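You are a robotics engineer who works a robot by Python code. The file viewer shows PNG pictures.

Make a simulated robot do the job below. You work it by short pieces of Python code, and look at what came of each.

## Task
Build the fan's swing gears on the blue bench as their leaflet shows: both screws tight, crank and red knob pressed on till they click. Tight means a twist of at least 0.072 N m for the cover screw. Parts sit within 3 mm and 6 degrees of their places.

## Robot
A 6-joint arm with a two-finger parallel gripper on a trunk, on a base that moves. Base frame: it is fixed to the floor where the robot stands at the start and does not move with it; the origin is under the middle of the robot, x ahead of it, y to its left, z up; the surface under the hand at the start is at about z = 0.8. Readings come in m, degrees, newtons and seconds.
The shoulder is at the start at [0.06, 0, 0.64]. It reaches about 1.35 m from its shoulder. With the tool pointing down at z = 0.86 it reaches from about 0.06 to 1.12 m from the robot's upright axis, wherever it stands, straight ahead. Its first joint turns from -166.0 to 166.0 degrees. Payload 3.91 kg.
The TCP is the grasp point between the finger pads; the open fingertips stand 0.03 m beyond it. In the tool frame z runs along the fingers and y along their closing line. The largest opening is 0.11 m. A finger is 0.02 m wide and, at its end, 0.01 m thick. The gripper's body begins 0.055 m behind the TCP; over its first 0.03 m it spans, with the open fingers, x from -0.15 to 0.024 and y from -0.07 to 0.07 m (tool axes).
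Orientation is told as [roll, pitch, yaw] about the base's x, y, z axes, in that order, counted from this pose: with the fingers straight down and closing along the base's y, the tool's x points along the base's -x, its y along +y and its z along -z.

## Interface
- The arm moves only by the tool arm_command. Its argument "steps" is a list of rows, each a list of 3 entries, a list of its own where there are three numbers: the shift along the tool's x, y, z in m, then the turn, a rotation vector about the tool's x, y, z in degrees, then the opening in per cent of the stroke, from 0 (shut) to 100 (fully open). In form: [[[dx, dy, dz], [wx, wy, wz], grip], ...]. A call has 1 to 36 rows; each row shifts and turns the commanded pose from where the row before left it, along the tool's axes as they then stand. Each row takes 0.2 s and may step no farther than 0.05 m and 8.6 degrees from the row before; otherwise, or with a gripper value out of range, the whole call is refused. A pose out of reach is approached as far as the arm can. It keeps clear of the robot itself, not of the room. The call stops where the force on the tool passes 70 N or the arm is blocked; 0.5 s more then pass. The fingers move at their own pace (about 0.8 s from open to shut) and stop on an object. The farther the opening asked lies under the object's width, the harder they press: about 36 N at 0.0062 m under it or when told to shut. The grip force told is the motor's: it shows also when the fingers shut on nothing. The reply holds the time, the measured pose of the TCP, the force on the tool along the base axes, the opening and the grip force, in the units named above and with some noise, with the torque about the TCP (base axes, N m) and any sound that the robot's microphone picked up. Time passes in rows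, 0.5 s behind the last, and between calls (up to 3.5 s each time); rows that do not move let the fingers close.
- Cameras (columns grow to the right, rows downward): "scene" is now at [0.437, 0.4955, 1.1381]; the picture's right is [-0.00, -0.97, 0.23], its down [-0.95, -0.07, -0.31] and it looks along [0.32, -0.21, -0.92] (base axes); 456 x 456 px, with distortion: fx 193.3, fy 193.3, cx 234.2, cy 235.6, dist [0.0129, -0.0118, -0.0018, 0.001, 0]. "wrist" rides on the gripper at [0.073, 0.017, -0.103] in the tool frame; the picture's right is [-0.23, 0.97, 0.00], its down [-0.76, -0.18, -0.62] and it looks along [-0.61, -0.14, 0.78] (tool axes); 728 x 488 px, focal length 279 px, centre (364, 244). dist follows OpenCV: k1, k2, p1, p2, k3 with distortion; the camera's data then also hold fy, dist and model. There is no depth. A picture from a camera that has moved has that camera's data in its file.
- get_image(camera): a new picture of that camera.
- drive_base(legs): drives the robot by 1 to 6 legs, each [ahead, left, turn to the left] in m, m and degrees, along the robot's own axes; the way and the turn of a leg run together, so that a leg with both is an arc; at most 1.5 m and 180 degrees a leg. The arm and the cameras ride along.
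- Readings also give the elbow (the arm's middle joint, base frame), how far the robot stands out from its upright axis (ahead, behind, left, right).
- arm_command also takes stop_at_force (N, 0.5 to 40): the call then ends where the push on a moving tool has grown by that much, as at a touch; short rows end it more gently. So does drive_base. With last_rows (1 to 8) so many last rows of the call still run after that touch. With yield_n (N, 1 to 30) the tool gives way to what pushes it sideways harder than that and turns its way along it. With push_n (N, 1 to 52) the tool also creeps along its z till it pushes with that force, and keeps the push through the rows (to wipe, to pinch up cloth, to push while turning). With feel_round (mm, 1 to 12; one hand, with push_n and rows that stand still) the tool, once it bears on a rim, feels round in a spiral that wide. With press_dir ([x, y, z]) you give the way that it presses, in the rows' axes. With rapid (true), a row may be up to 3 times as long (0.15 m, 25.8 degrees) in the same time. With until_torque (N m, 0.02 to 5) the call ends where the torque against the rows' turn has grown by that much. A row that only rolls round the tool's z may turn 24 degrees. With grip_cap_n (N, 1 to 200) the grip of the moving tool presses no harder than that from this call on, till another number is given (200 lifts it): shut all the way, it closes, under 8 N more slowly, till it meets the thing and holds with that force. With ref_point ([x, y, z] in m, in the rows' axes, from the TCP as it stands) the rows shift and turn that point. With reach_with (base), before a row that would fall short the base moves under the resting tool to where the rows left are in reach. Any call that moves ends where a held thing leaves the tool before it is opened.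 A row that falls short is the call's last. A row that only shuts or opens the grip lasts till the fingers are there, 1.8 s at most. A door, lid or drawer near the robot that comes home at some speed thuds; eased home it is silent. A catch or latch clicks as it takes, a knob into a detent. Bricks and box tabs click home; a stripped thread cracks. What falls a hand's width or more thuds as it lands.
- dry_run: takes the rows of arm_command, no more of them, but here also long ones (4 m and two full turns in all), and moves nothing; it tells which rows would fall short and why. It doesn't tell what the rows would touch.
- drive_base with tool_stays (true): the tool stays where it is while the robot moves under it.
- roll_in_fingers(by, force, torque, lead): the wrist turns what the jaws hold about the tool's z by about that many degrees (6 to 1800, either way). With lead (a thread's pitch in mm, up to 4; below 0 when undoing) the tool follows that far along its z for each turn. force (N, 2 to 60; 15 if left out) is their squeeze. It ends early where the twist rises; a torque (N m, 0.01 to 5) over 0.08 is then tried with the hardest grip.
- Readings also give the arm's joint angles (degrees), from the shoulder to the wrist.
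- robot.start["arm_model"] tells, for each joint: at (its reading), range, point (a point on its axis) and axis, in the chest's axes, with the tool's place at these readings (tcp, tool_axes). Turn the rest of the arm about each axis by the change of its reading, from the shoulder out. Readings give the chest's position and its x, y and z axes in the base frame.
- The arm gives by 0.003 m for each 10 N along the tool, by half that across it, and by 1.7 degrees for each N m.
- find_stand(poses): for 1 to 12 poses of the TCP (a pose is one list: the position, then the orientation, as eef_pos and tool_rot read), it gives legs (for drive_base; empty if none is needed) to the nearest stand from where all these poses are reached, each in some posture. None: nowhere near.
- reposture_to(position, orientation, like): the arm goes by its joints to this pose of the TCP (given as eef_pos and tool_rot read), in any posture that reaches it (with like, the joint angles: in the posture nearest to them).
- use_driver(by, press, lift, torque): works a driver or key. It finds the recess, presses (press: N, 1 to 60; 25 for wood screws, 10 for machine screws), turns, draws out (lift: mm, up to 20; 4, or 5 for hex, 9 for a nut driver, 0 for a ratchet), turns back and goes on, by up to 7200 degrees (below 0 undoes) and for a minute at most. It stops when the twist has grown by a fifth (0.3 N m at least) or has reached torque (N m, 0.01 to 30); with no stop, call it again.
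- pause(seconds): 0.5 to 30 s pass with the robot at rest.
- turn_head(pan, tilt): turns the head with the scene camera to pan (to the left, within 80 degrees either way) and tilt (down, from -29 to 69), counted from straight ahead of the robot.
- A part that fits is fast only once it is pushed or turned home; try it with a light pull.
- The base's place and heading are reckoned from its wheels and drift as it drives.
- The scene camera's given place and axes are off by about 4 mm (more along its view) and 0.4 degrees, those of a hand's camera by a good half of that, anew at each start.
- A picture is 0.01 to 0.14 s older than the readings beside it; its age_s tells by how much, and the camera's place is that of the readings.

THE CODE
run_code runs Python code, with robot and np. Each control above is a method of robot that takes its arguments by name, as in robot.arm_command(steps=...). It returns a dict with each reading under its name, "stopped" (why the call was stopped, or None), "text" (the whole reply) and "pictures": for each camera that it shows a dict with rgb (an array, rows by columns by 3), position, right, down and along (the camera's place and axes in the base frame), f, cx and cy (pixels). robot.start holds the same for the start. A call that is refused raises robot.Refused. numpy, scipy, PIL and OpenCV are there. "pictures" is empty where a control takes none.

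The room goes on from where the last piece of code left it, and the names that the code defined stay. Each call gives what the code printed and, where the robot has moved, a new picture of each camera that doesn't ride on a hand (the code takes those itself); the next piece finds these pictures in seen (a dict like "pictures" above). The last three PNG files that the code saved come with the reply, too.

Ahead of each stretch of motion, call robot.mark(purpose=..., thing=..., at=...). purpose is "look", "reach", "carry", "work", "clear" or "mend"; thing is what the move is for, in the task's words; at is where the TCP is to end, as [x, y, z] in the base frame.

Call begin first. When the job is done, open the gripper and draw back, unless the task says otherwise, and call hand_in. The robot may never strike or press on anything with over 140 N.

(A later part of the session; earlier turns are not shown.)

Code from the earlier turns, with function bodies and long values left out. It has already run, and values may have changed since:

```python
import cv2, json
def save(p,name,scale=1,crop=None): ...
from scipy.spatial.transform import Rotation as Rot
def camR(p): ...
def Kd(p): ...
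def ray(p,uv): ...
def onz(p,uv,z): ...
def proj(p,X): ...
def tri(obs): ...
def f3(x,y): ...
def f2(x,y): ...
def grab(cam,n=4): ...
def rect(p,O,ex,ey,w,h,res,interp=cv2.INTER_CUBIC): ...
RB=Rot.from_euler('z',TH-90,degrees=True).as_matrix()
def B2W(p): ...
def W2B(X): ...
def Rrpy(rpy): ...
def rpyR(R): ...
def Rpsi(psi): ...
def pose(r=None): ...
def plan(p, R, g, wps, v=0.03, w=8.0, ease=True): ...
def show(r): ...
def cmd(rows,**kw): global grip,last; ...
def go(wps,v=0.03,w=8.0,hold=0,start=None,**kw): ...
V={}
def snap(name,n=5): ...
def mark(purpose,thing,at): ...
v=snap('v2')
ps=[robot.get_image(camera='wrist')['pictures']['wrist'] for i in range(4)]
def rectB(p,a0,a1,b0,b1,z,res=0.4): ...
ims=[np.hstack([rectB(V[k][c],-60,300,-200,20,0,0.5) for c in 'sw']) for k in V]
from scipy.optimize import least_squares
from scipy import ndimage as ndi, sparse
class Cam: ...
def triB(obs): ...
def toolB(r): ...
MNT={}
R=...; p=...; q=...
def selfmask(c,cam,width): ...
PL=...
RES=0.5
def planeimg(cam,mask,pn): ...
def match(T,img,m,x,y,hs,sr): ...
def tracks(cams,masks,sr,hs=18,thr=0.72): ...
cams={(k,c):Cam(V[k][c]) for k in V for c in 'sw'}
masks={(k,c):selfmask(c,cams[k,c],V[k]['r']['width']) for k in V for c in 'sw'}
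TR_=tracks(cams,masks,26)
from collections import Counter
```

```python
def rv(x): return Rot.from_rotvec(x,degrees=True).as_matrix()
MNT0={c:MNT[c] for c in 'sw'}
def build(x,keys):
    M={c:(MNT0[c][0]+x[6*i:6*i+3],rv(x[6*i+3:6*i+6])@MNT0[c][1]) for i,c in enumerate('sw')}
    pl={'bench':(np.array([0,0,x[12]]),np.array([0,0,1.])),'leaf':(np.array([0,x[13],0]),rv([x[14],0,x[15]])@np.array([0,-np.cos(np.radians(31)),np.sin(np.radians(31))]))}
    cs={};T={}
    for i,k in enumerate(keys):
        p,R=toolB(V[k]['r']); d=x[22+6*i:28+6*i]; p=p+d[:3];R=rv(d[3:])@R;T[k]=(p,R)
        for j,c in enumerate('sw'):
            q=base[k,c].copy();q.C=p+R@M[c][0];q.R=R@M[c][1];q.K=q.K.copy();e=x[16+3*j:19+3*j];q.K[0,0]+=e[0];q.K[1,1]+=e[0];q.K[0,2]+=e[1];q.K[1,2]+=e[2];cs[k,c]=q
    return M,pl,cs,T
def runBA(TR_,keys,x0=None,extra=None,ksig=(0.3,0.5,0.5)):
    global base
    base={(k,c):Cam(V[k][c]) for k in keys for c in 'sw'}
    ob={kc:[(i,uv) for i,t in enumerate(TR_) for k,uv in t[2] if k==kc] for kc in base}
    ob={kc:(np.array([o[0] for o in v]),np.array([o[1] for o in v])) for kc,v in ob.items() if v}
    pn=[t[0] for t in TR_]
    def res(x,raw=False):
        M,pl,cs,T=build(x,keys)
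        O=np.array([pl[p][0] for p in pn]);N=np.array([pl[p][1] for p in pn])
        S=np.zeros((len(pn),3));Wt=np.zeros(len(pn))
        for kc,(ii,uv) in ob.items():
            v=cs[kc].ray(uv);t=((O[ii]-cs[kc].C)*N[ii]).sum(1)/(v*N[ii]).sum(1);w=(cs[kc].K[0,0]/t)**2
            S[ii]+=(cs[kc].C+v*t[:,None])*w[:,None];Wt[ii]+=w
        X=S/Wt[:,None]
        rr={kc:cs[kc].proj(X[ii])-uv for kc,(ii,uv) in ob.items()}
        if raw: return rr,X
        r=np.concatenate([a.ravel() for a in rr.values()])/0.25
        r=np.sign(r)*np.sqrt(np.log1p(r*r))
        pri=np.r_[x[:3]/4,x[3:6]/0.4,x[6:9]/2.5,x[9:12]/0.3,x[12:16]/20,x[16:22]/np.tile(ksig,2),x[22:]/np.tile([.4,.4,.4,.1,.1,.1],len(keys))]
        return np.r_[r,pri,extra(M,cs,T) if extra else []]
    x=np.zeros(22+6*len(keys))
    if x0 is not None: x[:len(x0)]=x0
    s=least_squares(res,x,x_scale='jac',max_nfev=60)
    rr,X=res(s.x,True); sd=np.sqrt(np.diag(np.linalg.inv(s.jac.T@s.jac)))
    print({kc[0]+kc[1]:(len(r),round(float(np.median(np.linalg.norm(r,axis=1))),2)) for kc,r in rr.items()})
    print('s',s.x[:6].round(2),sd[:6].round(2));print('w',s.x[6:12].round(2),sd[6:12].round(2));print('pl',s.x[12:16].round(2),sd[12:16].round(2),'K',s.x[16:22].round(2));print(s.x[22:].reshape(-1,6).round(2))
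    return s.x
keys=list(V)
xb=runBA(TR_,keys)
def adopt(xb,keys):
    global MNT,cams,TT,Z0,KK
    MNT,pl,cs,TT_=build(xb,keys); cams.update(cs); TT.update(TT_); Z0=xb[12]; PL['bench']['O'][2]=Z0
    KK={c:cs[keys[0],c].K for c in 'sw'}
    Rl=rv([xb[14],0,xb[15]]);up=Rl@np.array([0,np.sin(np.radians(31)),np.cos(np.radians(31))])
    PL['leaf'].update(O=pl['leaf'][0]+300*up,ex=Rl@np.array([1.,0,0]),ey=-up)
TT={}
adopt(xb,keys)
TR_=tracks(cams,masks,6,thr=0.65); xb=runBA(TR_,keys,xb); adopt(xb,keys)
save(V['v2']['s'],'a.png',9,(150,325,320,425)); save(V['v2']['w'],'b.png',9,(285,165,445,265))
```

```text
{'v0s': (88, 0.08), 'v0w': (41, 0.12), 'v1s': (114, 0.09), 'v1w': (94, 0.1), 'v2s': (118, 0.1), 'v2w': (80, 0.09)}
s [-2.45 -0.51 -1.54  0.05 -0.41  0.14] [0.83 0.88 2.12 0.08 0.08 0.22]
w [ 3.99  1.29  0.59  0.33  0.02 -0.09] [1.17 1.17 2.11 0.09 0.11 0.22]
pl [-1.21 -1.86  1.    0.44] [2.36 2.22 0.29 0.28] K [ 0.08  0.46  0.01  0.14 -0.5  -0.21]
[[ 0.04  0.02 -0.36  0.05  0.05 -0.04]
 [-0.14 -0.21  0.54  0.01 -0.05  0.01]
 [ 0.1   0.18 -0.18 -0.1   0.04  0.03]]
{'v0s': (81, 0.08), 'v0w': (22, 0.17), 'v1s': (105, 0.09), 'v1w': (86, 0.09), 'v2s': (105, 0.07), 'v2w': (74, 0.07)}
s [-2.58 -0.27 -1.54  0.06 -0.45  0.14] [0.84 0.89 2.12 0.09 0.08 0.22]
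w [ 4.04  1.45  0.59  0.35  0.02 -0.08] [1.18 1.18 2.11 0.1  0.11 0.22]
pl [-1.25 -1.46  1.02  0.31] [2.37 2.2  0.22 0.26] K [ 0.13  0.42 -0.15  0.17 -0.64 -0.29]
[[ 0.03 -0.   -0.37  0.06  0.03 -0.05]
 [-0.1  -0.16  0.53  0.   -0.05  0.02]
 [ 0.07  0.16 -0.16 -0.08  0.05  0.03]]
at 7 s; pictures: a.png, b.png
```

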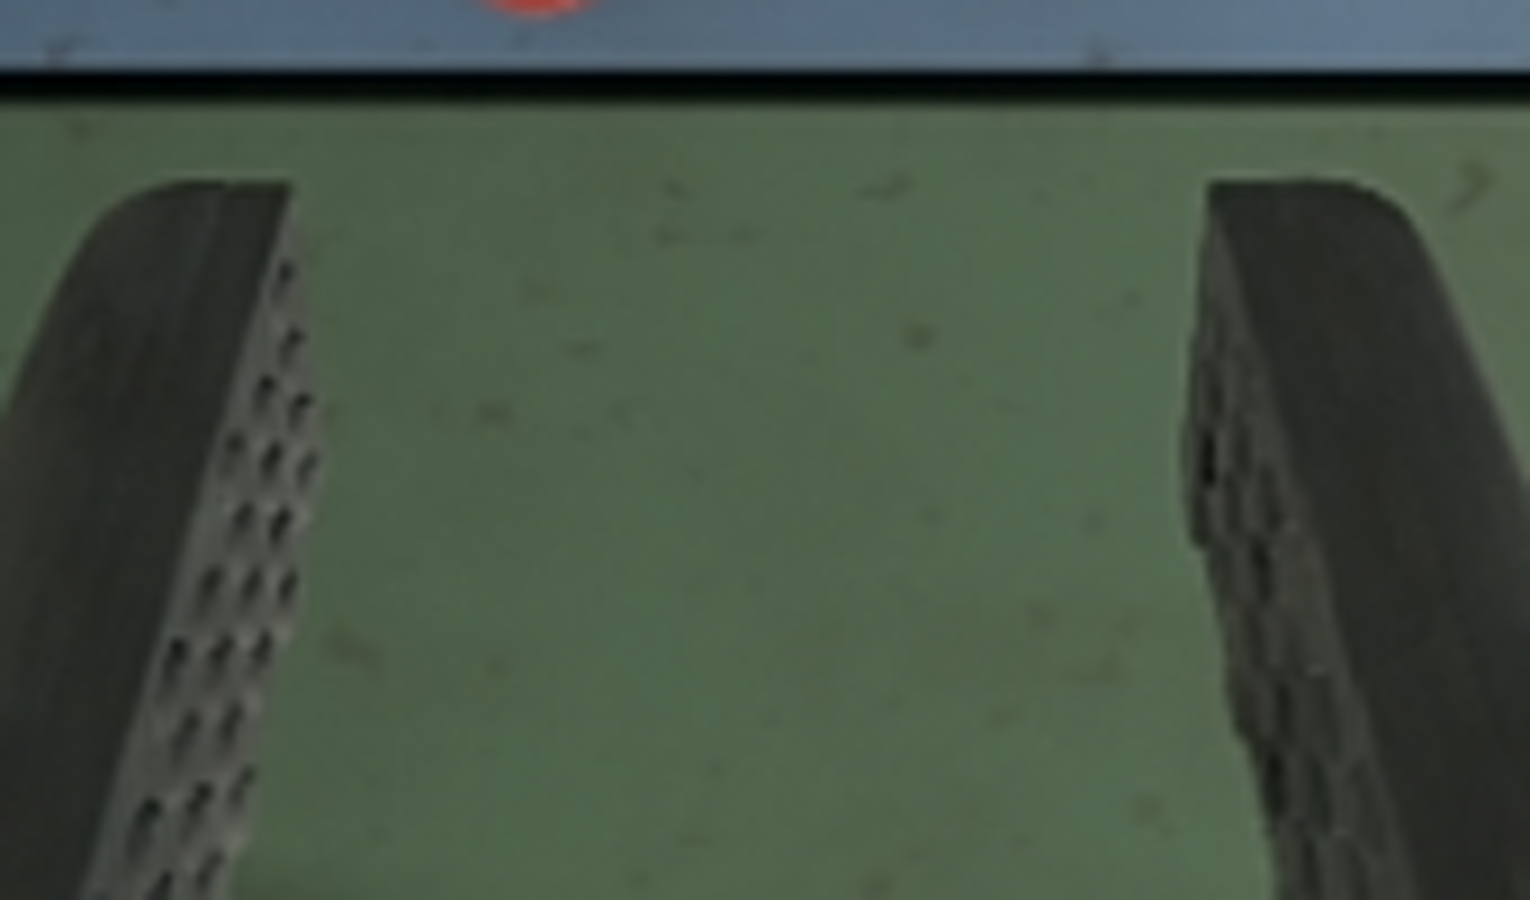

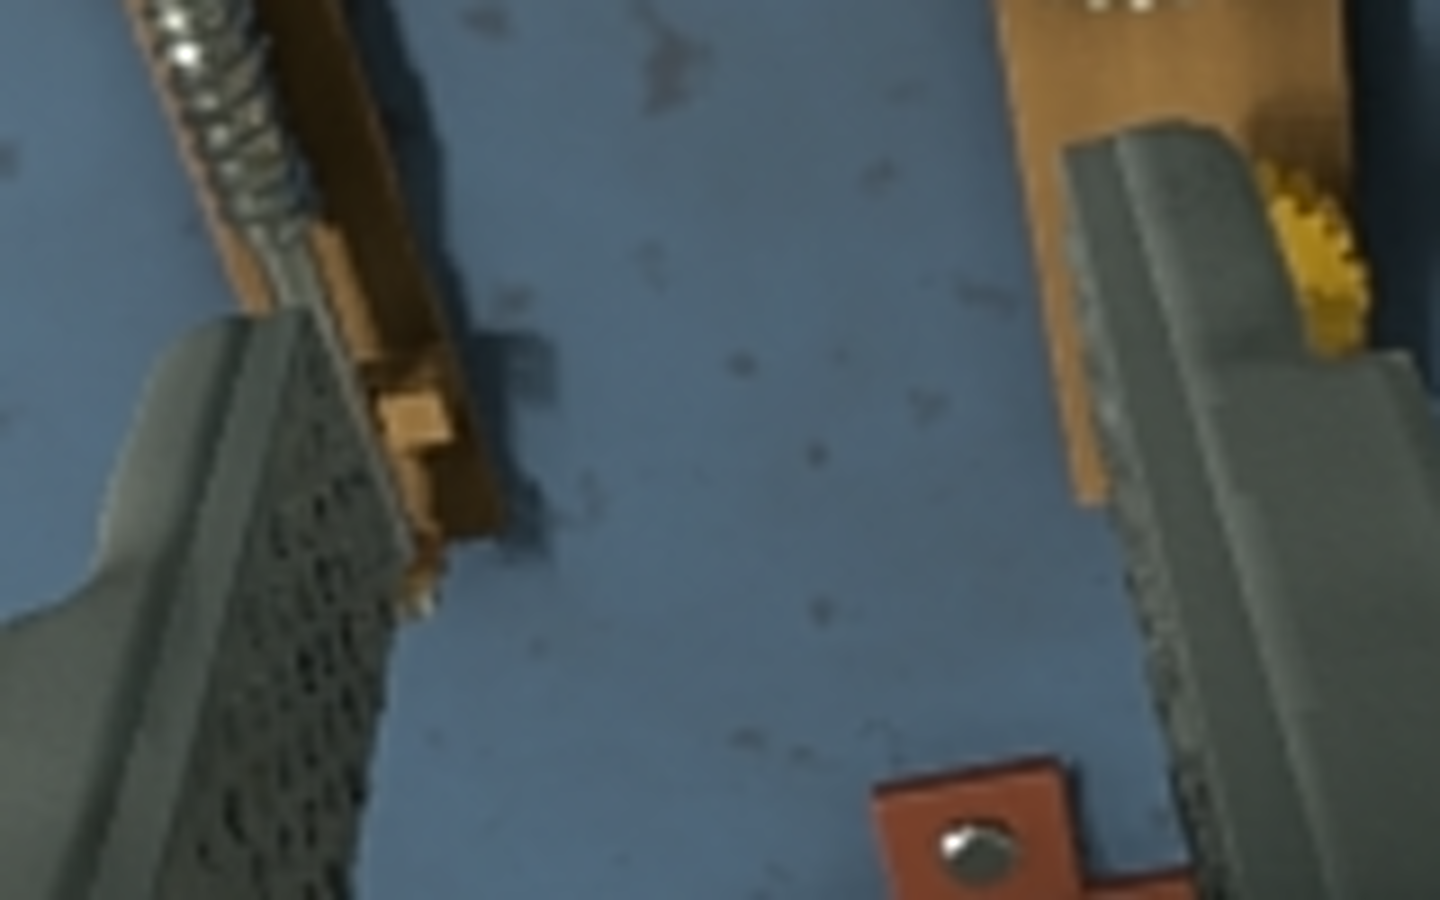

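```python
def tcam(c,k):
    t=cams[k,c].copy(); t.C,t.R=MNT[c]; return t
def zoom(cam,uv,h=10,sc=16,pts=(),gam=0.75):
    x0,y0=int(round(uv[0]))-h,int(round(uv[1]))-h
    M=np.array([[sc,0,-x0*sc],[0,sc,-y0*sc]],float)
    im=cv2.warpAffine(cam.rgb,M,(2*h*sc,2*h*sc),flags=cv2.INTER_CUBIC); im=(255*(im/255.)**gam).astype(np.uint8)
    for q in pts: cv2.drawMarker(im,(int(round((q[0]-x0)*sc)),int(round((q[1]-y0)*sc))),(255,0,0),cv2.MARKER_CROSS,9,1)
    cv2.putText(im,f'{x0},{y0}',(2,12),0,0.4,(255,255,0),1); return im
for c,fn in (('s','a.png'),('w','b.png')):
    rows=[]
    for k in keys:
        t=tcam(c,k);w=V[k]['r']['width']*500
        rows.append(np.hstack([zoom(t,t.proj([x,y,30]),pts=[t.proj([x,y,30])]) for x in (-10,10) for y in (-w,w)]))
    save(np.vstack(rows),fn)
```

```text
at 7 s; pictures: a.png, b.png
```

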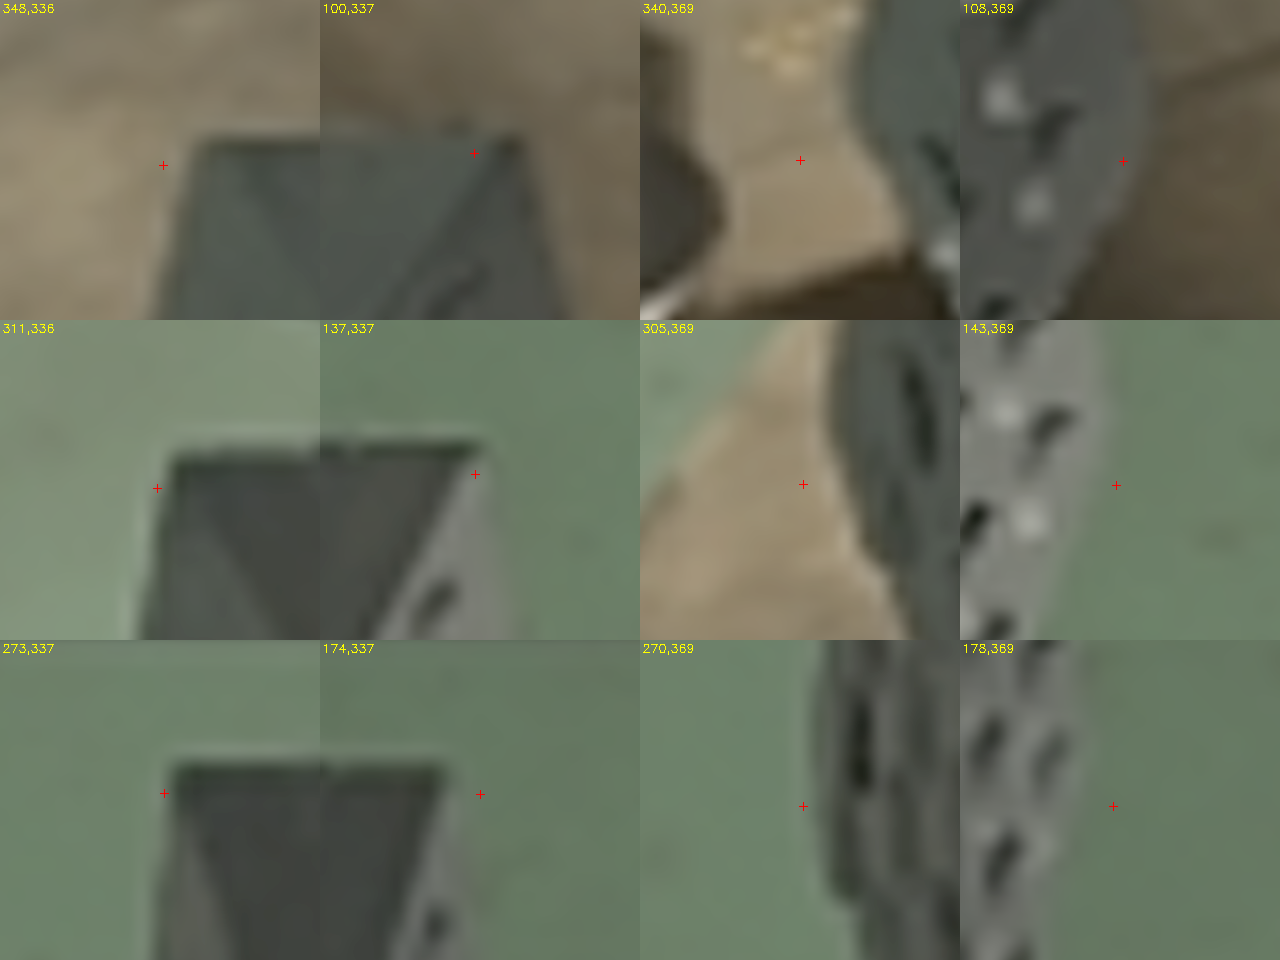

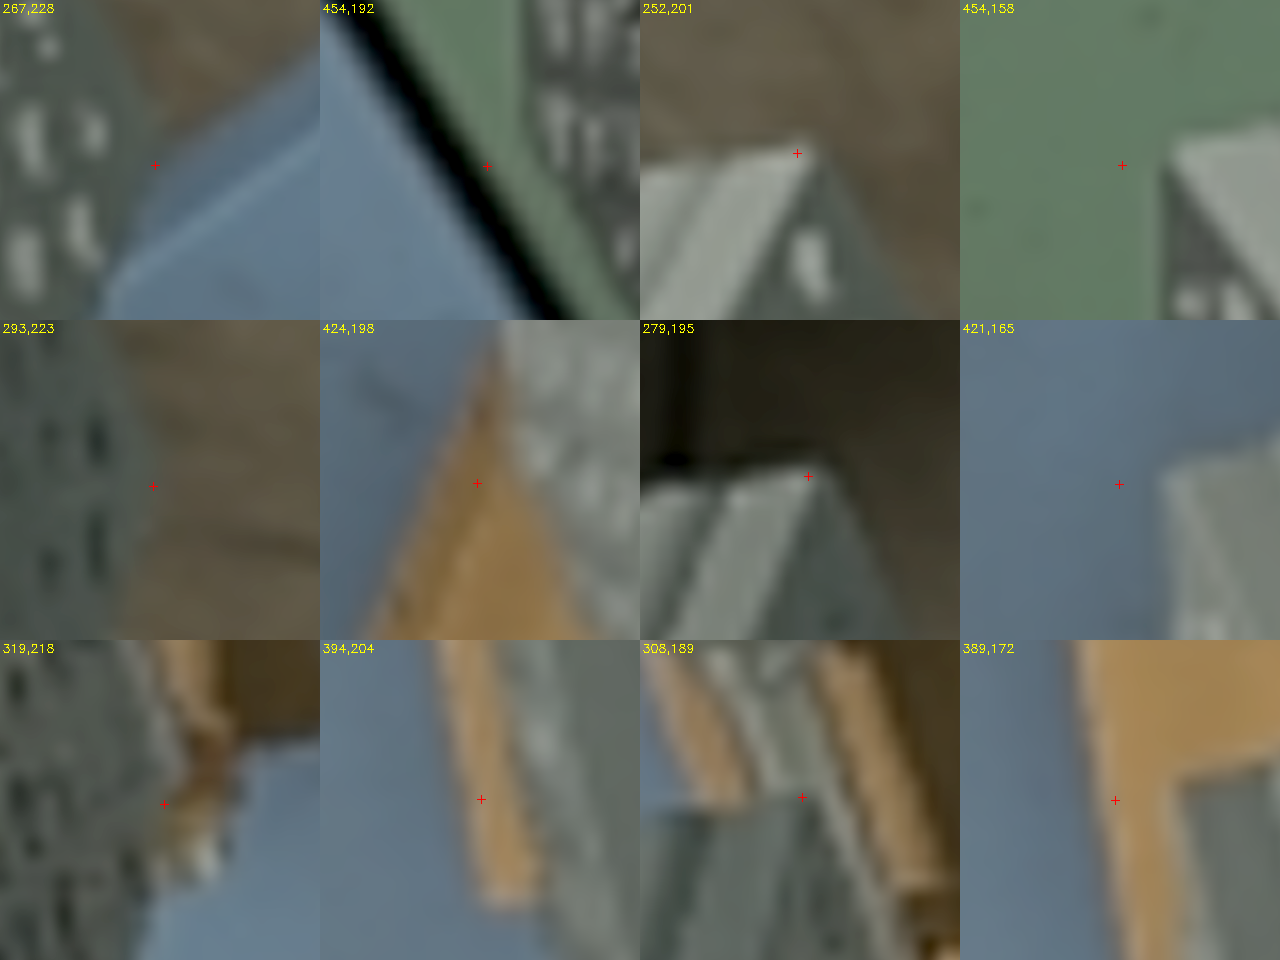

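```python
print([V[k]['r']['head pan, tilt'] for k in V])
FO=[('v0','s',-1,-1,(360.1,344.5)),('v0','s',-1,1,(112.75,345.5)),('v1','s',-1,-1,(321.6,344.4)),('v1','s',-1,1,(147.4,344.5)),('v2','s',-1,-1,(283.7,344.7)),('v2','s',-1,1,(182.1,344.7)),
('v0','w',1,-1,(252+178/16,201+143/16)),('v0','w',1,1,(454+203/16,158+143/16)),('v1','w',1,-1,(279+183/16,195+144/16)),('v1','w',1,1,(421+200/16,165+149/16)),('v2','w',1,-1,(308+172/16,189+150/16)),('v2','w',1,1,(389+213/16,172+138/16)),
('v0','w',-1,-1,(267+168/16,228+150/16)),('v1','w',-1,-1,(293+166/16,223+150/16)),('v2','w',-1,-1,(319+183/16,218+140/16))]
NP=24;NV=9
def headM(M,h):
    C,R=M; piv=np.array([-85.,0,-130]); Q=rv([h[0],h[1],0]); return piv+Q@(C-piv)+np.array([0,h[2],0]),Q@R
def build(x,keys):
    M={c:(MNT0[c][0]+x[6*i:6*i+3],rv(x[6*i+3:6*i+6])@MNT0[c][1]) for i,c in enumerate('sw')}
    pl={'bench':(np.array([0,0,x[12]]),np.array([0,0,1.])),'leaf':(np.array([0,x[13],0]),rv([x[14],0,x[15]])@np.array([0,-np.cos(np.radians(31)),np.sin(np.radians(31))]))}
    cs={};T={}
    for i,k in enumerate(keys):
        p,R=toolB(V[k]['r']); d=x[NP+NV*i:NP+NV*(i+1)]; p=p+d[:3];R=rv(d[3:6])@R;T[k]=(p,R)
        for j,c in enumerate('sw'):
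            m=headM(M[c],d[6:]) if c=='s' else M[c]
            q=base[k,c].copy();q.C=p+R@m[0];q.R=R@m[1];q.K=q.K.copy();e=x[16+3*j:19+3*j];q.K[0,0]+=e[0];q.K[1,1]+=e[0];q.K[0,2]+=e[1];q.K[1,2]+=e[2];cs[k,c]=q
    return M,pl,cs,T
def runBA(TR_,keys,x0=None,ksig=(0.3,0.5,0.5),hs=(.4,.4,1.0)):
    global base
    base={(k,c):Cam(V[k][c]) for k in keys for c in 'sw'}
    ob={kc:[(i,uv) for i,t in enumerate(TR_) for k,uv in t[2] if k==kc] for kc in base}
    ob={kc:(np.array([o[0] for o in v]),np.array([o[1] for o in v])) for kc,v in ob.items() if v}
    pn=[t[0] for t in TR_]; isb=np.array([p=='bench' for p in pn])[:,None]
    def res(x,raw=False):
        M,pl,cs,T=build(x,keys)
        O=np.where(isb,pl['bench'][0],pl['leaf'][0]);N=np.where(isb,pl['bench'][1],pl['leaf'][1])
        S=np.zeros((len(pn),3));Wt=np.zeros(len(pn))
        for kc,(ii,uv) in ob.items():
            v=cs[kc].ray(uv);t=((O[ii]-cs[kc].C)*N[ii]).sum(1)/(v*N[ii]).sum(1);w=(cs[kc].K[0,0]/t)**2
            S[ii]+=(cs[kc].C+v*t[:,None])*w[:,None];Wt[ii]+=w
        X=S/Wt[:,None]
        rr={kc:cs[kc].proj(X[ii])-uv for kc,(ii,uv) in ob.items()}
        fr=np.array([cs[k,c].proj(T[k][0]+T[k][1]@np.array([sx*(10+x[22]),sy*(V[k]['r']['width']*500+x[23]),30]))-uv for k,c,sx,sy,uv in FO if k in keys])
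        if raw: return rr,X,fr
        r=np.concatenate([a.ravel() for a in rr.values()])/0.15
        r=np.sign(r)*np.sqrt(np.log1p(r*r))
        pri=np.r_[x[:3]/4,x[3:6]/0.4,x[6:9]/2.5,x[9:12]/0.3,x[12:16]/20,x[16:22]/np.tile(ksig,2),x[22:24]/2,x[NP:]/np.tile([.4,.4,.4,.1,.1,.1,*hs],len(keys))]
        return np.r_[r,pri,fr.ravel()/0.35]
    x=np.zeros(NP+NV*len(keys))
    if x0 is not None: x[:len(x0)]=x0
    s=least_squares(res,x,x_scale='jac',max_nfev=60)
    rr,X,fr=res(s.x,True); sd=np.sqrt(np.diag(np.linalg.inv(s.jac.T@s.jac)))
    print('cost',s.cost,{kc[0]+kc[1]:(len(r),round(float(np.median(np.linalg.norm(r,axis=1))),2)) for kc,r in rr.items()})
    print('s',s.x[:6].round(2),sd[:6].round(2));print('w',s.x[6:12].round(2),sd[6:12].round(2));print('pl',s.x[12:16].round(2),sd[12:16].round(2),'K',s.x[16:22].round(2),'fing',s.x[22:24].round(2));print(s.x[NP:].reshape(-1,NV).round(2));print(fr.round(1).tolist())
    return s.x
x22=xb[:22].copy()
xb1=runBA(TR_,keys,x22,hs=(.4,.4,1.0))
xb2=runBA(TR_,keys,x22,hs=(.4,.4,0.001))
xb3=runBA(TR_,keys,x22,hs=(.001,.001,0.001))
```

```text
[[0.0, 18.0], [0.0, 18.0], [0.0, 18.0]]
cost 102.2637830713279 {'v0s': (81, 0.06), 'v0w': (22, 0.04), 'v1s': (105, 0.05), 'v1w': (86, 0.05), 'v2s': (105, 0.04), 'v2w': (74, 0.04)}
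s [-2.61  0.28 -2.82  0.05 -0.34  0.27] [0.4  0.68 0.2  0.2  0.21 0.08]
w [ 4.2   0.11 -0.96  0.17  0.06 -0.05] [0.26 0.18 0.33 0.07 0.1  0.07]
pl [-0.2  -2.07  1.08  0.2 ] [0.47 0.65 0.16 0.14] K [ 0.28 -0.35 -0.51  0.11 -0.67 -0.33] fing [-0.19  0.71]
[[-0.01 -0.23 -0.09 -0.02  0.05 -0.04  0.02 -0.17  0.75]
 [-0.27 -0.17  0.29  0.02 -0.11  0.01  0.01 -0.09 -0.11]
 [ 0.28  0.4  -0.2  -0.09  0.07  0.04  0.01 -0.12 -0.62]]
[[0.4, 0.1], [-0.5, -0.2], [0.1, -0.2], [-0.4, 0.2], [-0.2, -0.2], [0.5, 0.1], [0.1, 0.0], [-0.1, 0.1], [0.3, 0.1], [0.1, -0.3], [0.4, -0.2], [-0.6, 0.1], [0.1, -0.3], [-0.0, -0.3], [-0.5, 0.2]]
cost 114.00826263290469 {'v0s': (81, 0.07), 'v0w': (22, 0.06), 'v1s': (105, 0.05), 'v1w': (86, 0.05), 'v2s': (105, 0.05), 'v2w': (74, 0.04)}
s [-2.64  0.19 -2.82  0.02 -0.32  0.32] [0.4  0.37 0.2  0.2  0.21 0.08]
w [ 4.17  0.04 -0.99  0.14  0.1  -0.01] [0.26 0.18 0.33 0.07 0.09 0.07]
pl [-0.2  -1.91  1.13  0.11] [0.47 0.65 0.16 0.14] K [ 0.28 -0.43 -0.46  0.11 -0.78 -0.48] fing [-0.2   0.72]
[[-0.21 -0.16 -0.06 -0.03 -0.02 -0.01 -0.12 -0.17  0.  ]
 [-0.15 -0.12  0.3  -0.   -0.1   0.01  0.   -0.08 -0.  ]
 [ 0.35  0.28 -0.23 -0.03  0.06  0.04  0.12 -0.11 -0.  ]]
[[-0.3, 0.3], [-1.2, -0.4], [0.3, -0.2], [-0.2, 0.2], [0.4, -0.3], [1.1, 0.2], [0.1, 0.1], [-0.1, 0.0], [0.3, 0.2], [0.2, -0.4], [0.4, -0.2], [-0.6, 0.1], [0.1, -0.3], [-0.0, -0.3], [-0.5, 0.1]]
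cost 239.045958373244 {'v0s': (81, 0.09), 'v0w': (22, 0.32), 'v1s': (105, 0.09), 'v1w': (86, 0.07), 'v2s': (105, 0.1), 'v2w': (74, 0.13)}
s [-2.72 -0.4  -2.68 -0.05 -0.52  0.29] [0.21 0.17 0.19 0.06 0.07 0.07]
w [ 4.68  0.56 -1.43  0.14 -0.03  0.05] [0.26 0.18 0.32 0.07 0.09 0.07]
pl [ 0.15 -2.2   0.94  0.04] [0.46 0.64 0.16 0.14] K [-0.3  -0.04 -0.6   0.62 -0.75 -0.29] fing [-0.22  0.75]
[[-0.26 -0.2  -0.47  0.01 -0.02 -0.01 -0.   -0.    0.  ]
 [-0.19 -0.09  0.53 -0.1  -0.13  0.03 -0.    0.    0.  ]
 [ 0.45  0.29 -0.07 -0.19  0.05  0.04  0.   -0.   -0.  ]]
[[-1.9, -0.1], [-2.7, -0.8], [-0.4, 0.1], [-1.0, 0.3], [0.5, -0.1], [1.0, 0.0], [-0.3, 0.3], [-1.1, 0.1], [-0.2, 0.4], [-0.7, -0.3], [-0.2, -0.0], [-1.4, 0.2], [-0.3, -0.2], [-0.5, -0.3], [-1.1, 0.1]]
at 7 s; pictures: none, as the robot has not moved
```

```python
NV=11
def headM(M,h):
    C,R=M; piv=np.array([-85.,0,-130]); Q=rv([h[0],h[1],0]); return piv+Q@(C-piv)+np.array(h[2:5]),Q@R
HS=(.1,.1,.7,.7,.4)
xb=runBA(TR_,keys,xb1[:24],hs=HS); adopt(xb,keys)
TR_=tracks(cams,masks,6,thr=0.65); xb=runBA(TR_,keys,xb,hs=HS); adopt(xb,keys)
def topv(cam,c,h,z,res=0.1,circ=(),gam=0.75,grid=5,lab=''):
    hx,hy=(h,h) if np.isscalar(h) else h
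    im=cam.top(c[0]-hx,c[0]+hx,c[1]-hy,c[1]+hy,z,res); im=np.ascontiguousarray((255*(im/255.)**gam).astype(np.uint8))
    P=lambda a,b:(int(round((a-c[0]+hx)/res*16)),int(round((c[1]+hy-b)/res*16)))
    if grid:
        for a in np.arange(np.ceil((c[0]-hx)/grid)*grid,c[0]+hx,grid):
            x=P(a,0)[0]//16; cv2.line(im,(x,0),(x,6),(255,255,0),1); cv2.putText(im,f'{a:.0f}',(x-10,18),0,0.35,(255,255,0),1)
        for b in np.arange(np.ceil((c[1]-hy)/grid)*grid,c[1]+hy,grid):
            y=P(0,b)[1]//16; cv2.line(im,(0,y),(6,y),(255,255,0),1); cv2.putText(im,f'{b:.0f}',(8,y+4),0,0.35,(255,255,0),1)
    for a,b,r in circ:
        for t in np.arange(0,360,20): cv2.circle(im,P(a+r*np.cos(np.radians(t)),b+r*np.sin(np.radians(t))),14,(255,0,0),-1,cv2.LINE_AA,4)
        cv2.circle(im,P(a,b),14,(255,0,0),-1,cv2.LINE_AA,4)
    cv2.putText(im,f'{lab} z={z:.1f}',(4,im.shape[0]-5),0,0.4,(0,255,255),1)
    return im
def tops(kcs,c,h,z,**kw): return np.hstack([topv(cams[k[:-1],k[-1]],c,h,z,lab=k,**kw) for k in kcs])
def O(kc,x,y): return (cams[kc[:-1],kc[-1]],f3(x,y) if kc[-1]=='s' else f2(x,y))
print('white top',triB([O('v2s',537,885),O('v2w',839,315),O('v1s',367,580),O('v1w',963,369),O('v0s',571,60)]))
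print('white face',triB([O('v2s',569,811),O('v2w',826,279),O('v1s',420,569)]))
print('yel top',triB([O('v2s',502,711),O('v1s',392,416)]))
print('yel face',triB([O('v2s',548,665),O('v1s',448,433)]))
print('boss L',triB([O('v2s',608,129),O('v1s',634,69),O('v1w',821,554),O('v0w',692,571)]))
print('hole L',triB([O('v2s',675,49),O('v1s',714,48)]))
print('red',triB([O('v2s',628,948),O('v2w',764,141),O('v1s',426,708),O('v1w',958,231)]))
```

```text
cost 100.25090045748054 {'v0s': (81, 0.06), 'v0w': (22, 0.05), 'v1s': (105, 0.05), 'v1w': (86, 0.05), 'v2s': (105, 0.04), 'v2w': (74, 0.04)}
s [-2.82  0.29 -2.79  0.06 -0.43  0.27] [0.47 0.45 0.31 0.08 0.09 0.08]
w [ 4.12  0.07 -0.73  0.16  0.05 -0.07] [0.26 0.18 0.34 0.07 0.1  0.07]
pl [-0.1  -2.26  1.03  0.18] [0.48 0.67 0.16 0.14] K [ 0.33 -0.37 -0.49  0.07 -0.6  -0.32] fing [-0.17  0.69]
[[ 0.01 -0.19 -0.18 -0.    0.05 -0.04 -0.   -0.01 -0.33  0.71 -0.11]
 [-0.24 -0.14  0.28  0.01 -0.11  0.    0.    0.    0.17 -0.09 -0.03]
 [ 0.24  0.33 -0.1  -0.08  0.06  0.04  0.01 -0.02  0.07 -0.61  0.11]]
[[0.1, 0.1], [-0.2, -0.2], [0.2, -0.4], [-0.4, 0.0], [-0.1, 0.0], [0.4, 0.3], [-0.0, 0.0], [0.1, 0.1], [0.2, 0.2], [0.2, -0.3], [0.4, -0.2], [-0.6, 0.1], [0.1, -0.2], [-0.0, -0.2], [-0.5, 0.3]]
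cost 96.34402806280458 {'v0s': (81, 0.06), 'v0w': (23, 0.05), 'v1s': (105, 0.05), 'v1w': (85, 0.06), 'v2s': (104, 0.05), 'v2w': (74, 0.04)}
s [-2.85  0.3  -2.81  0.07 -0.44  0.27] [0.48 0.45 0.31 0.08 0.09 0.08]
w [ 4.15  0.07 -0.69  0.16  0.03 -0.07] [0.26 0.18 0.34 0.07 0.1  0.07]
pl [-0.03 -2.32  0.94  0.14] [0.48 0.66 0.15 0.13] K [ 0.34 -0.37 -0.52  0.05 -0.58 -0.31] fing [-0.17  0.7 ]
[[-0.   -0.23 -0.22  0.01  0.04 -0.03 -0.01 -0.02 -0.31  0.68 -0.11]
 [-0.24 -0.12  0.29  0.01 -0.11  0.   -0.   -0.    0.17 -0.1  -0.03]
 [ 0.24  0.34 -0.08 -0.08  0.06  0.04  0.01 -0.01  0.05 -0.58  0.11]]
[[0.1, 0.1], [-0.2, -0.2], [0.2, -0.4], [-0.4, 0.0], [-0.1, -0.0], [0.5, 0.3], [-0.0, 0.0], [0.1, 0.1], [0.2, 0.2], [0.3, -0.3], [0.4, -0.2], [-0.6, 0.1], [0.1, -0.2], [-0.0, -0.2], [-0.5, 0.3]]
white top (array([ 47.73, -41.97,  56.4 ]), [(0.1, -0.0), (0.5, 0.1), (0.1, 0.2), (0.3, 0.3), (0.1, 0.8)])
white face (array([ 47.63, -41.32,  19.73]), [(-0.2, 0.1), (0.5, 0.2), (0.5, 0.3)])
yel top (array([ 94.84, -42.18,  67.18]), [(0.3, -0.2), (-0.2, -0.0)])
yel face (array([ 95.43, -42.31,  32.63]), [(-0.0, 0.0), (0.0, -0.0)])
boss L (array([200.05, -62.2 ,  35.55]), [(-0.9, 0.9), (-0.5, 1.1), (-0.3, 0.2), (-0.4, 0.2)])
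hole L (array([225.17, -74.72,  14.22]), [(-0.0, -0.2), (-0.0, 0.2)])
red (array([ -3.04, -56.85,  18.3 ]), [(-0.1, 0.1), (0.2, 0.0), (-0.1, 0.0), (-0.5, -0.1)])
at 7 s; pictures: none, as the robot has not moved
```

```python
save(np.vstack([tops(['v2s','v2w','v1s','v1w','v0s'],(47.7,-42),7,56.4,res=0.05,circ=[(47.7,-41.9,3.5)]),
 tops(['v2s','v0w','v1s','v1w','v0s'],(95,-42),7,67.2,res=0.05,circ=[(94.84,-42.2,3)]),
 tops(['v2s','v2w','v1s','v1w','v0s'],(47.7,-42),28,19.7,res=0.2,circ=[(47.6,-41.5,20)]),
 tops(['v2s','v2w','v1s','v0w','v0s'],(95.4,-42),21,32.6,res=0.15,circ=[(95.4,-42.3,13)])]),'a.png')
c=cams['v2','w'];P=PL['leaf']
save(np.hstack([c.warp(P['O']+P['ey']*125+P['ex']*10,P['ex']*0.12,P['ey']*0.12,750,750),cams['v2','s'].warp(P['O']+P['ey']*205+P['ex']*50,P['ex']*0.15,P['ey']*0.15,780,750)]),'b.png')
save(V['v2']['s'],'c.png',10,(160,0,300,130))
```

```text
at 7 s; pictures: a.png, b.png, c.png
```

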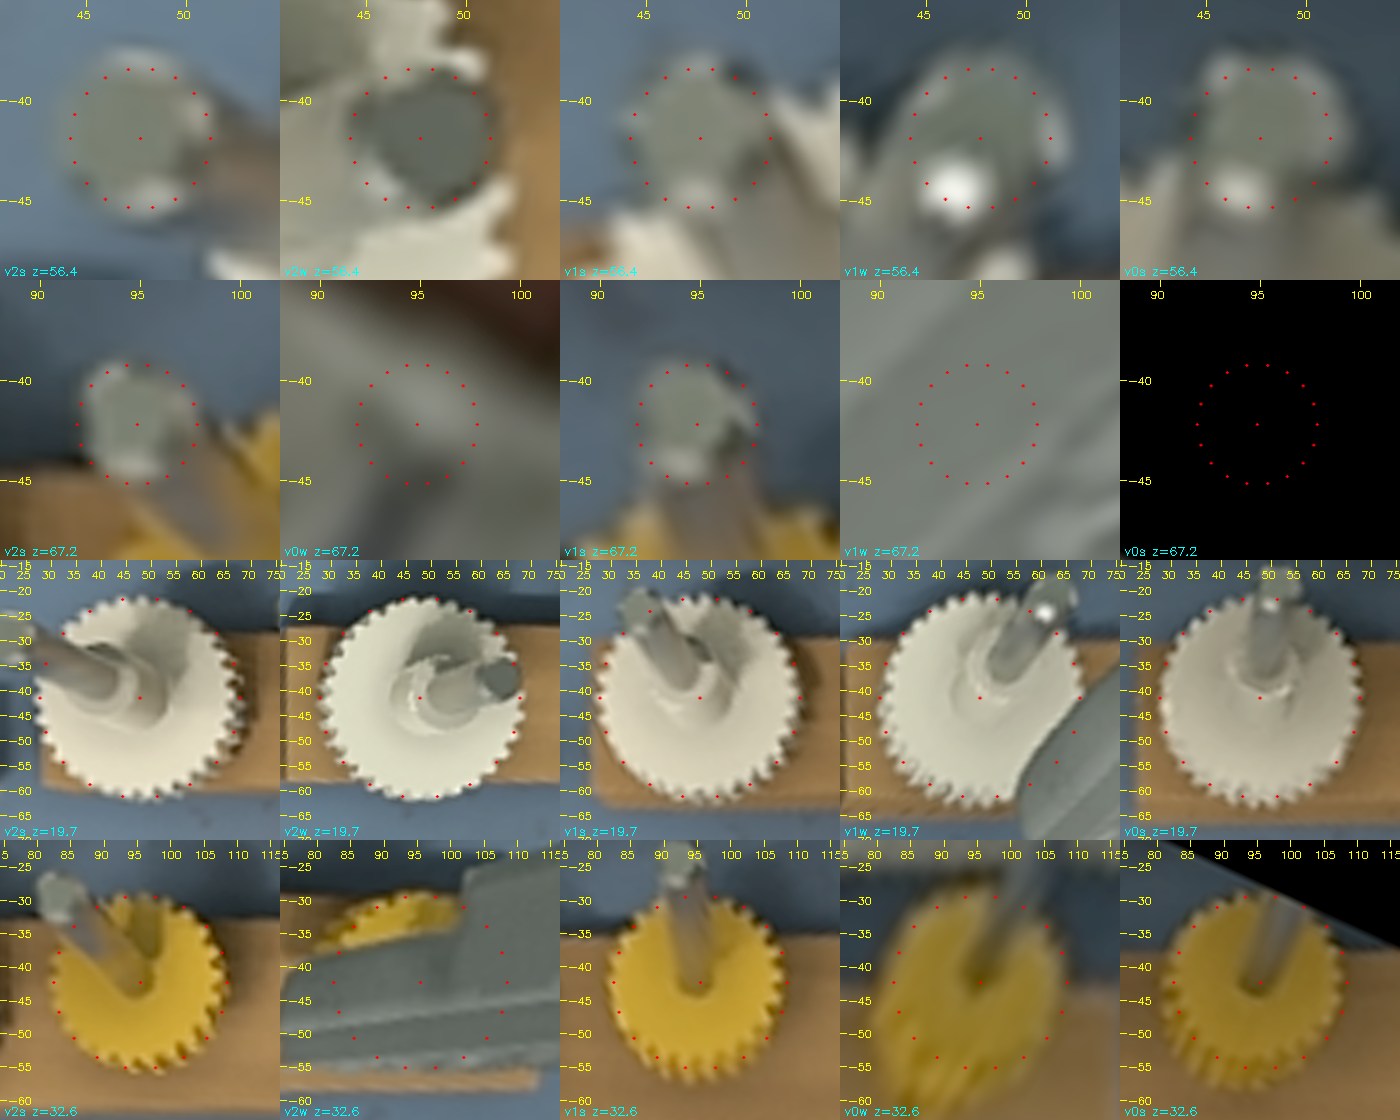

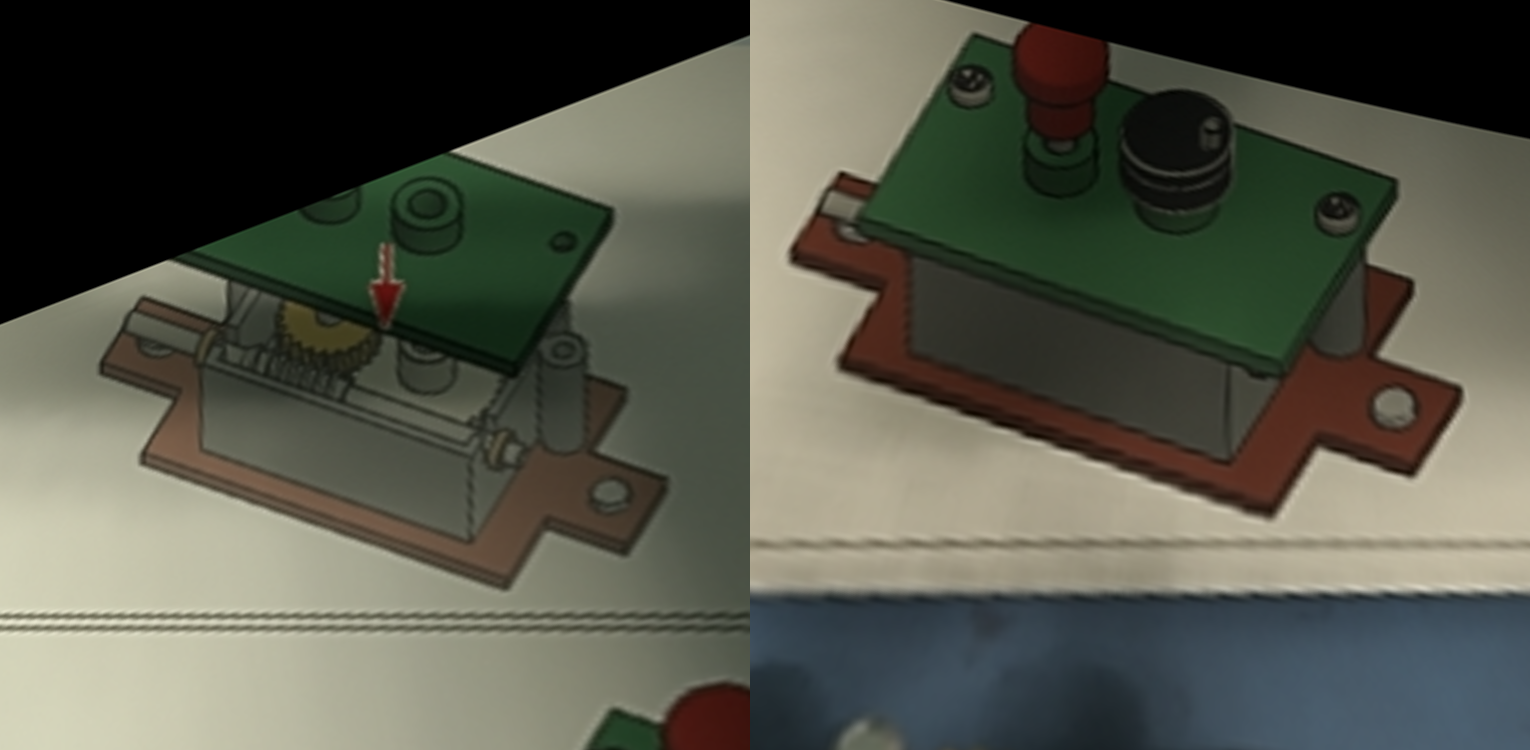

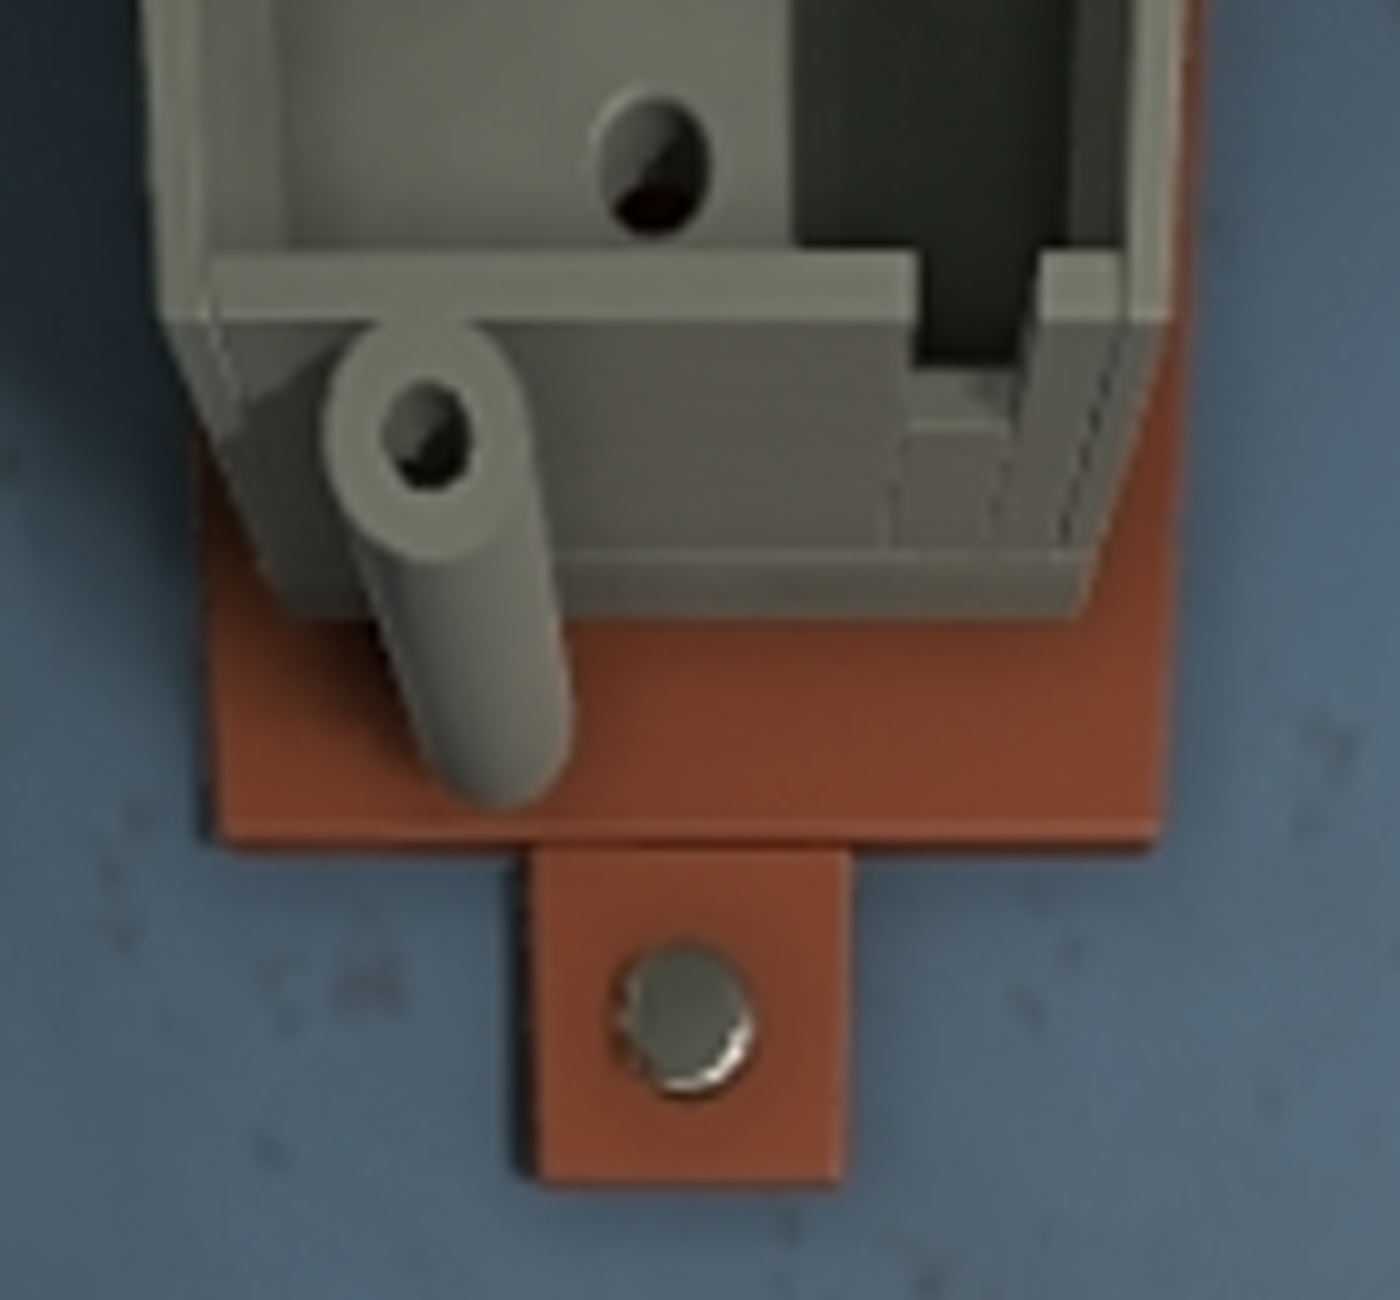

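```python
mark('reach','white gear',[47.7,-41.8,69])
go([([47.7,-46,105],-90,24),([47.7,-41.8,92],-90,20),([47.7,-41.8,69],-90,20)],v=0.02,hold=1)
v=snap('v3'); save(v['s'],'a.png',3); save(v['w'],'b.png',2)
def addview(k):
    p,R=toolB(V[k]['r']); TT[k]=(p,R)
    for c in 'sw':
        q=Cam(V[k][c]);q.K=KK[c];q.C=p+R@MNT[c][0];q.R=R@MNT[c][1];cams[k,c]=q;masks[k,c]=selfmask(c,q,V[k]['r']['width'])
addview('v3'); keys=list(V)
TR_=tracks(cams,masks,8,thr=0.65); xb=runBA(TR_,keys,xb,hs=HS); adopt(xb,keys); print(TT['v3'])
```

```text
t 8.7 tcpB [ 48.3 -42.   69.6] rot [0.3, -0.2, -65.8] psi -90.2 F_B [-0.1 -0.2 -0.3] M_B [-0.017 -0.014  0.   ] w 0.0228 ff 0.0 j7 115.5 stopped None ["joints allow a turn about the tool's z of: [50.0, -280.0]"]
cost 138.12975339724542 {'v0s': (83, 0.06), 'v0w': (25, 0.04), 'v1s': (110, 0.06), 'v1w': (90, 0.06), 'v2s': (109, 0.05), 'v2w': (79, 0.06), 'v3s': (66, 0.08), 'v3w': (36, 0.06)}
s [-2.9   0.18 -2.81  0.08 -0.44  0.25] [0.41 0.39 0.27 0.07 0.08 0.07]
w [ 4.27  0.07 -0.91  0.16  0.02 -0.09] [0.23 0.17 0.29 0.06 0.08 0.07]
pl [-0.6  -1.79  1.03  0.2 ] [0.35 0.46 0.12 0.12] K [ 0.28 -0.36 -0.5   0.04 -0.57 -0.21] fing [-0.15  0.74]
[[-0.08 -0.36 -0.25 -0.01  0.05 -0.03 -0.02 -0.02 -0.3   0.82 -0.14]
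 [-0.34 -0.18  0.07  0.03 -0.11  0.01 -0.01 -0.01  0.18  0.03 -0.08]
 [ 0.13  0.4  -0.42 -0.04  0.05  0.05  0.   -0.02  0.06 -0.46  0.03]
 [ 0.3   0.14  0.59 -0.03  0.01  0.    0.03  0.02 -0.03 -0.39  0.17]]
[[0.1, 0.1], [-0.2, -0.2], [0.2, -0.3], [-0.4, 0.0], [-0.0, -0.0], [0.4, 0.3], [0.0, -0.0], [-0.0, 0.2], [0.2, 0.1], [0.2, -0.3], [0.3, -0.2], [-0.6, 0.1], [0.1, -0.2], [-0.0, -0.2], [-0.5, 0.3]]
(array([ 48.5615, -41.8537,  70.1936]), array([[-1.    ,  0.0034,  0.0033],
       [ 0.0035,  1.    ,  0.0048],
       [-0.0032,  0.0048, -1.    ]]))
at 9 s; pictures: scene, a.png, b.png
```

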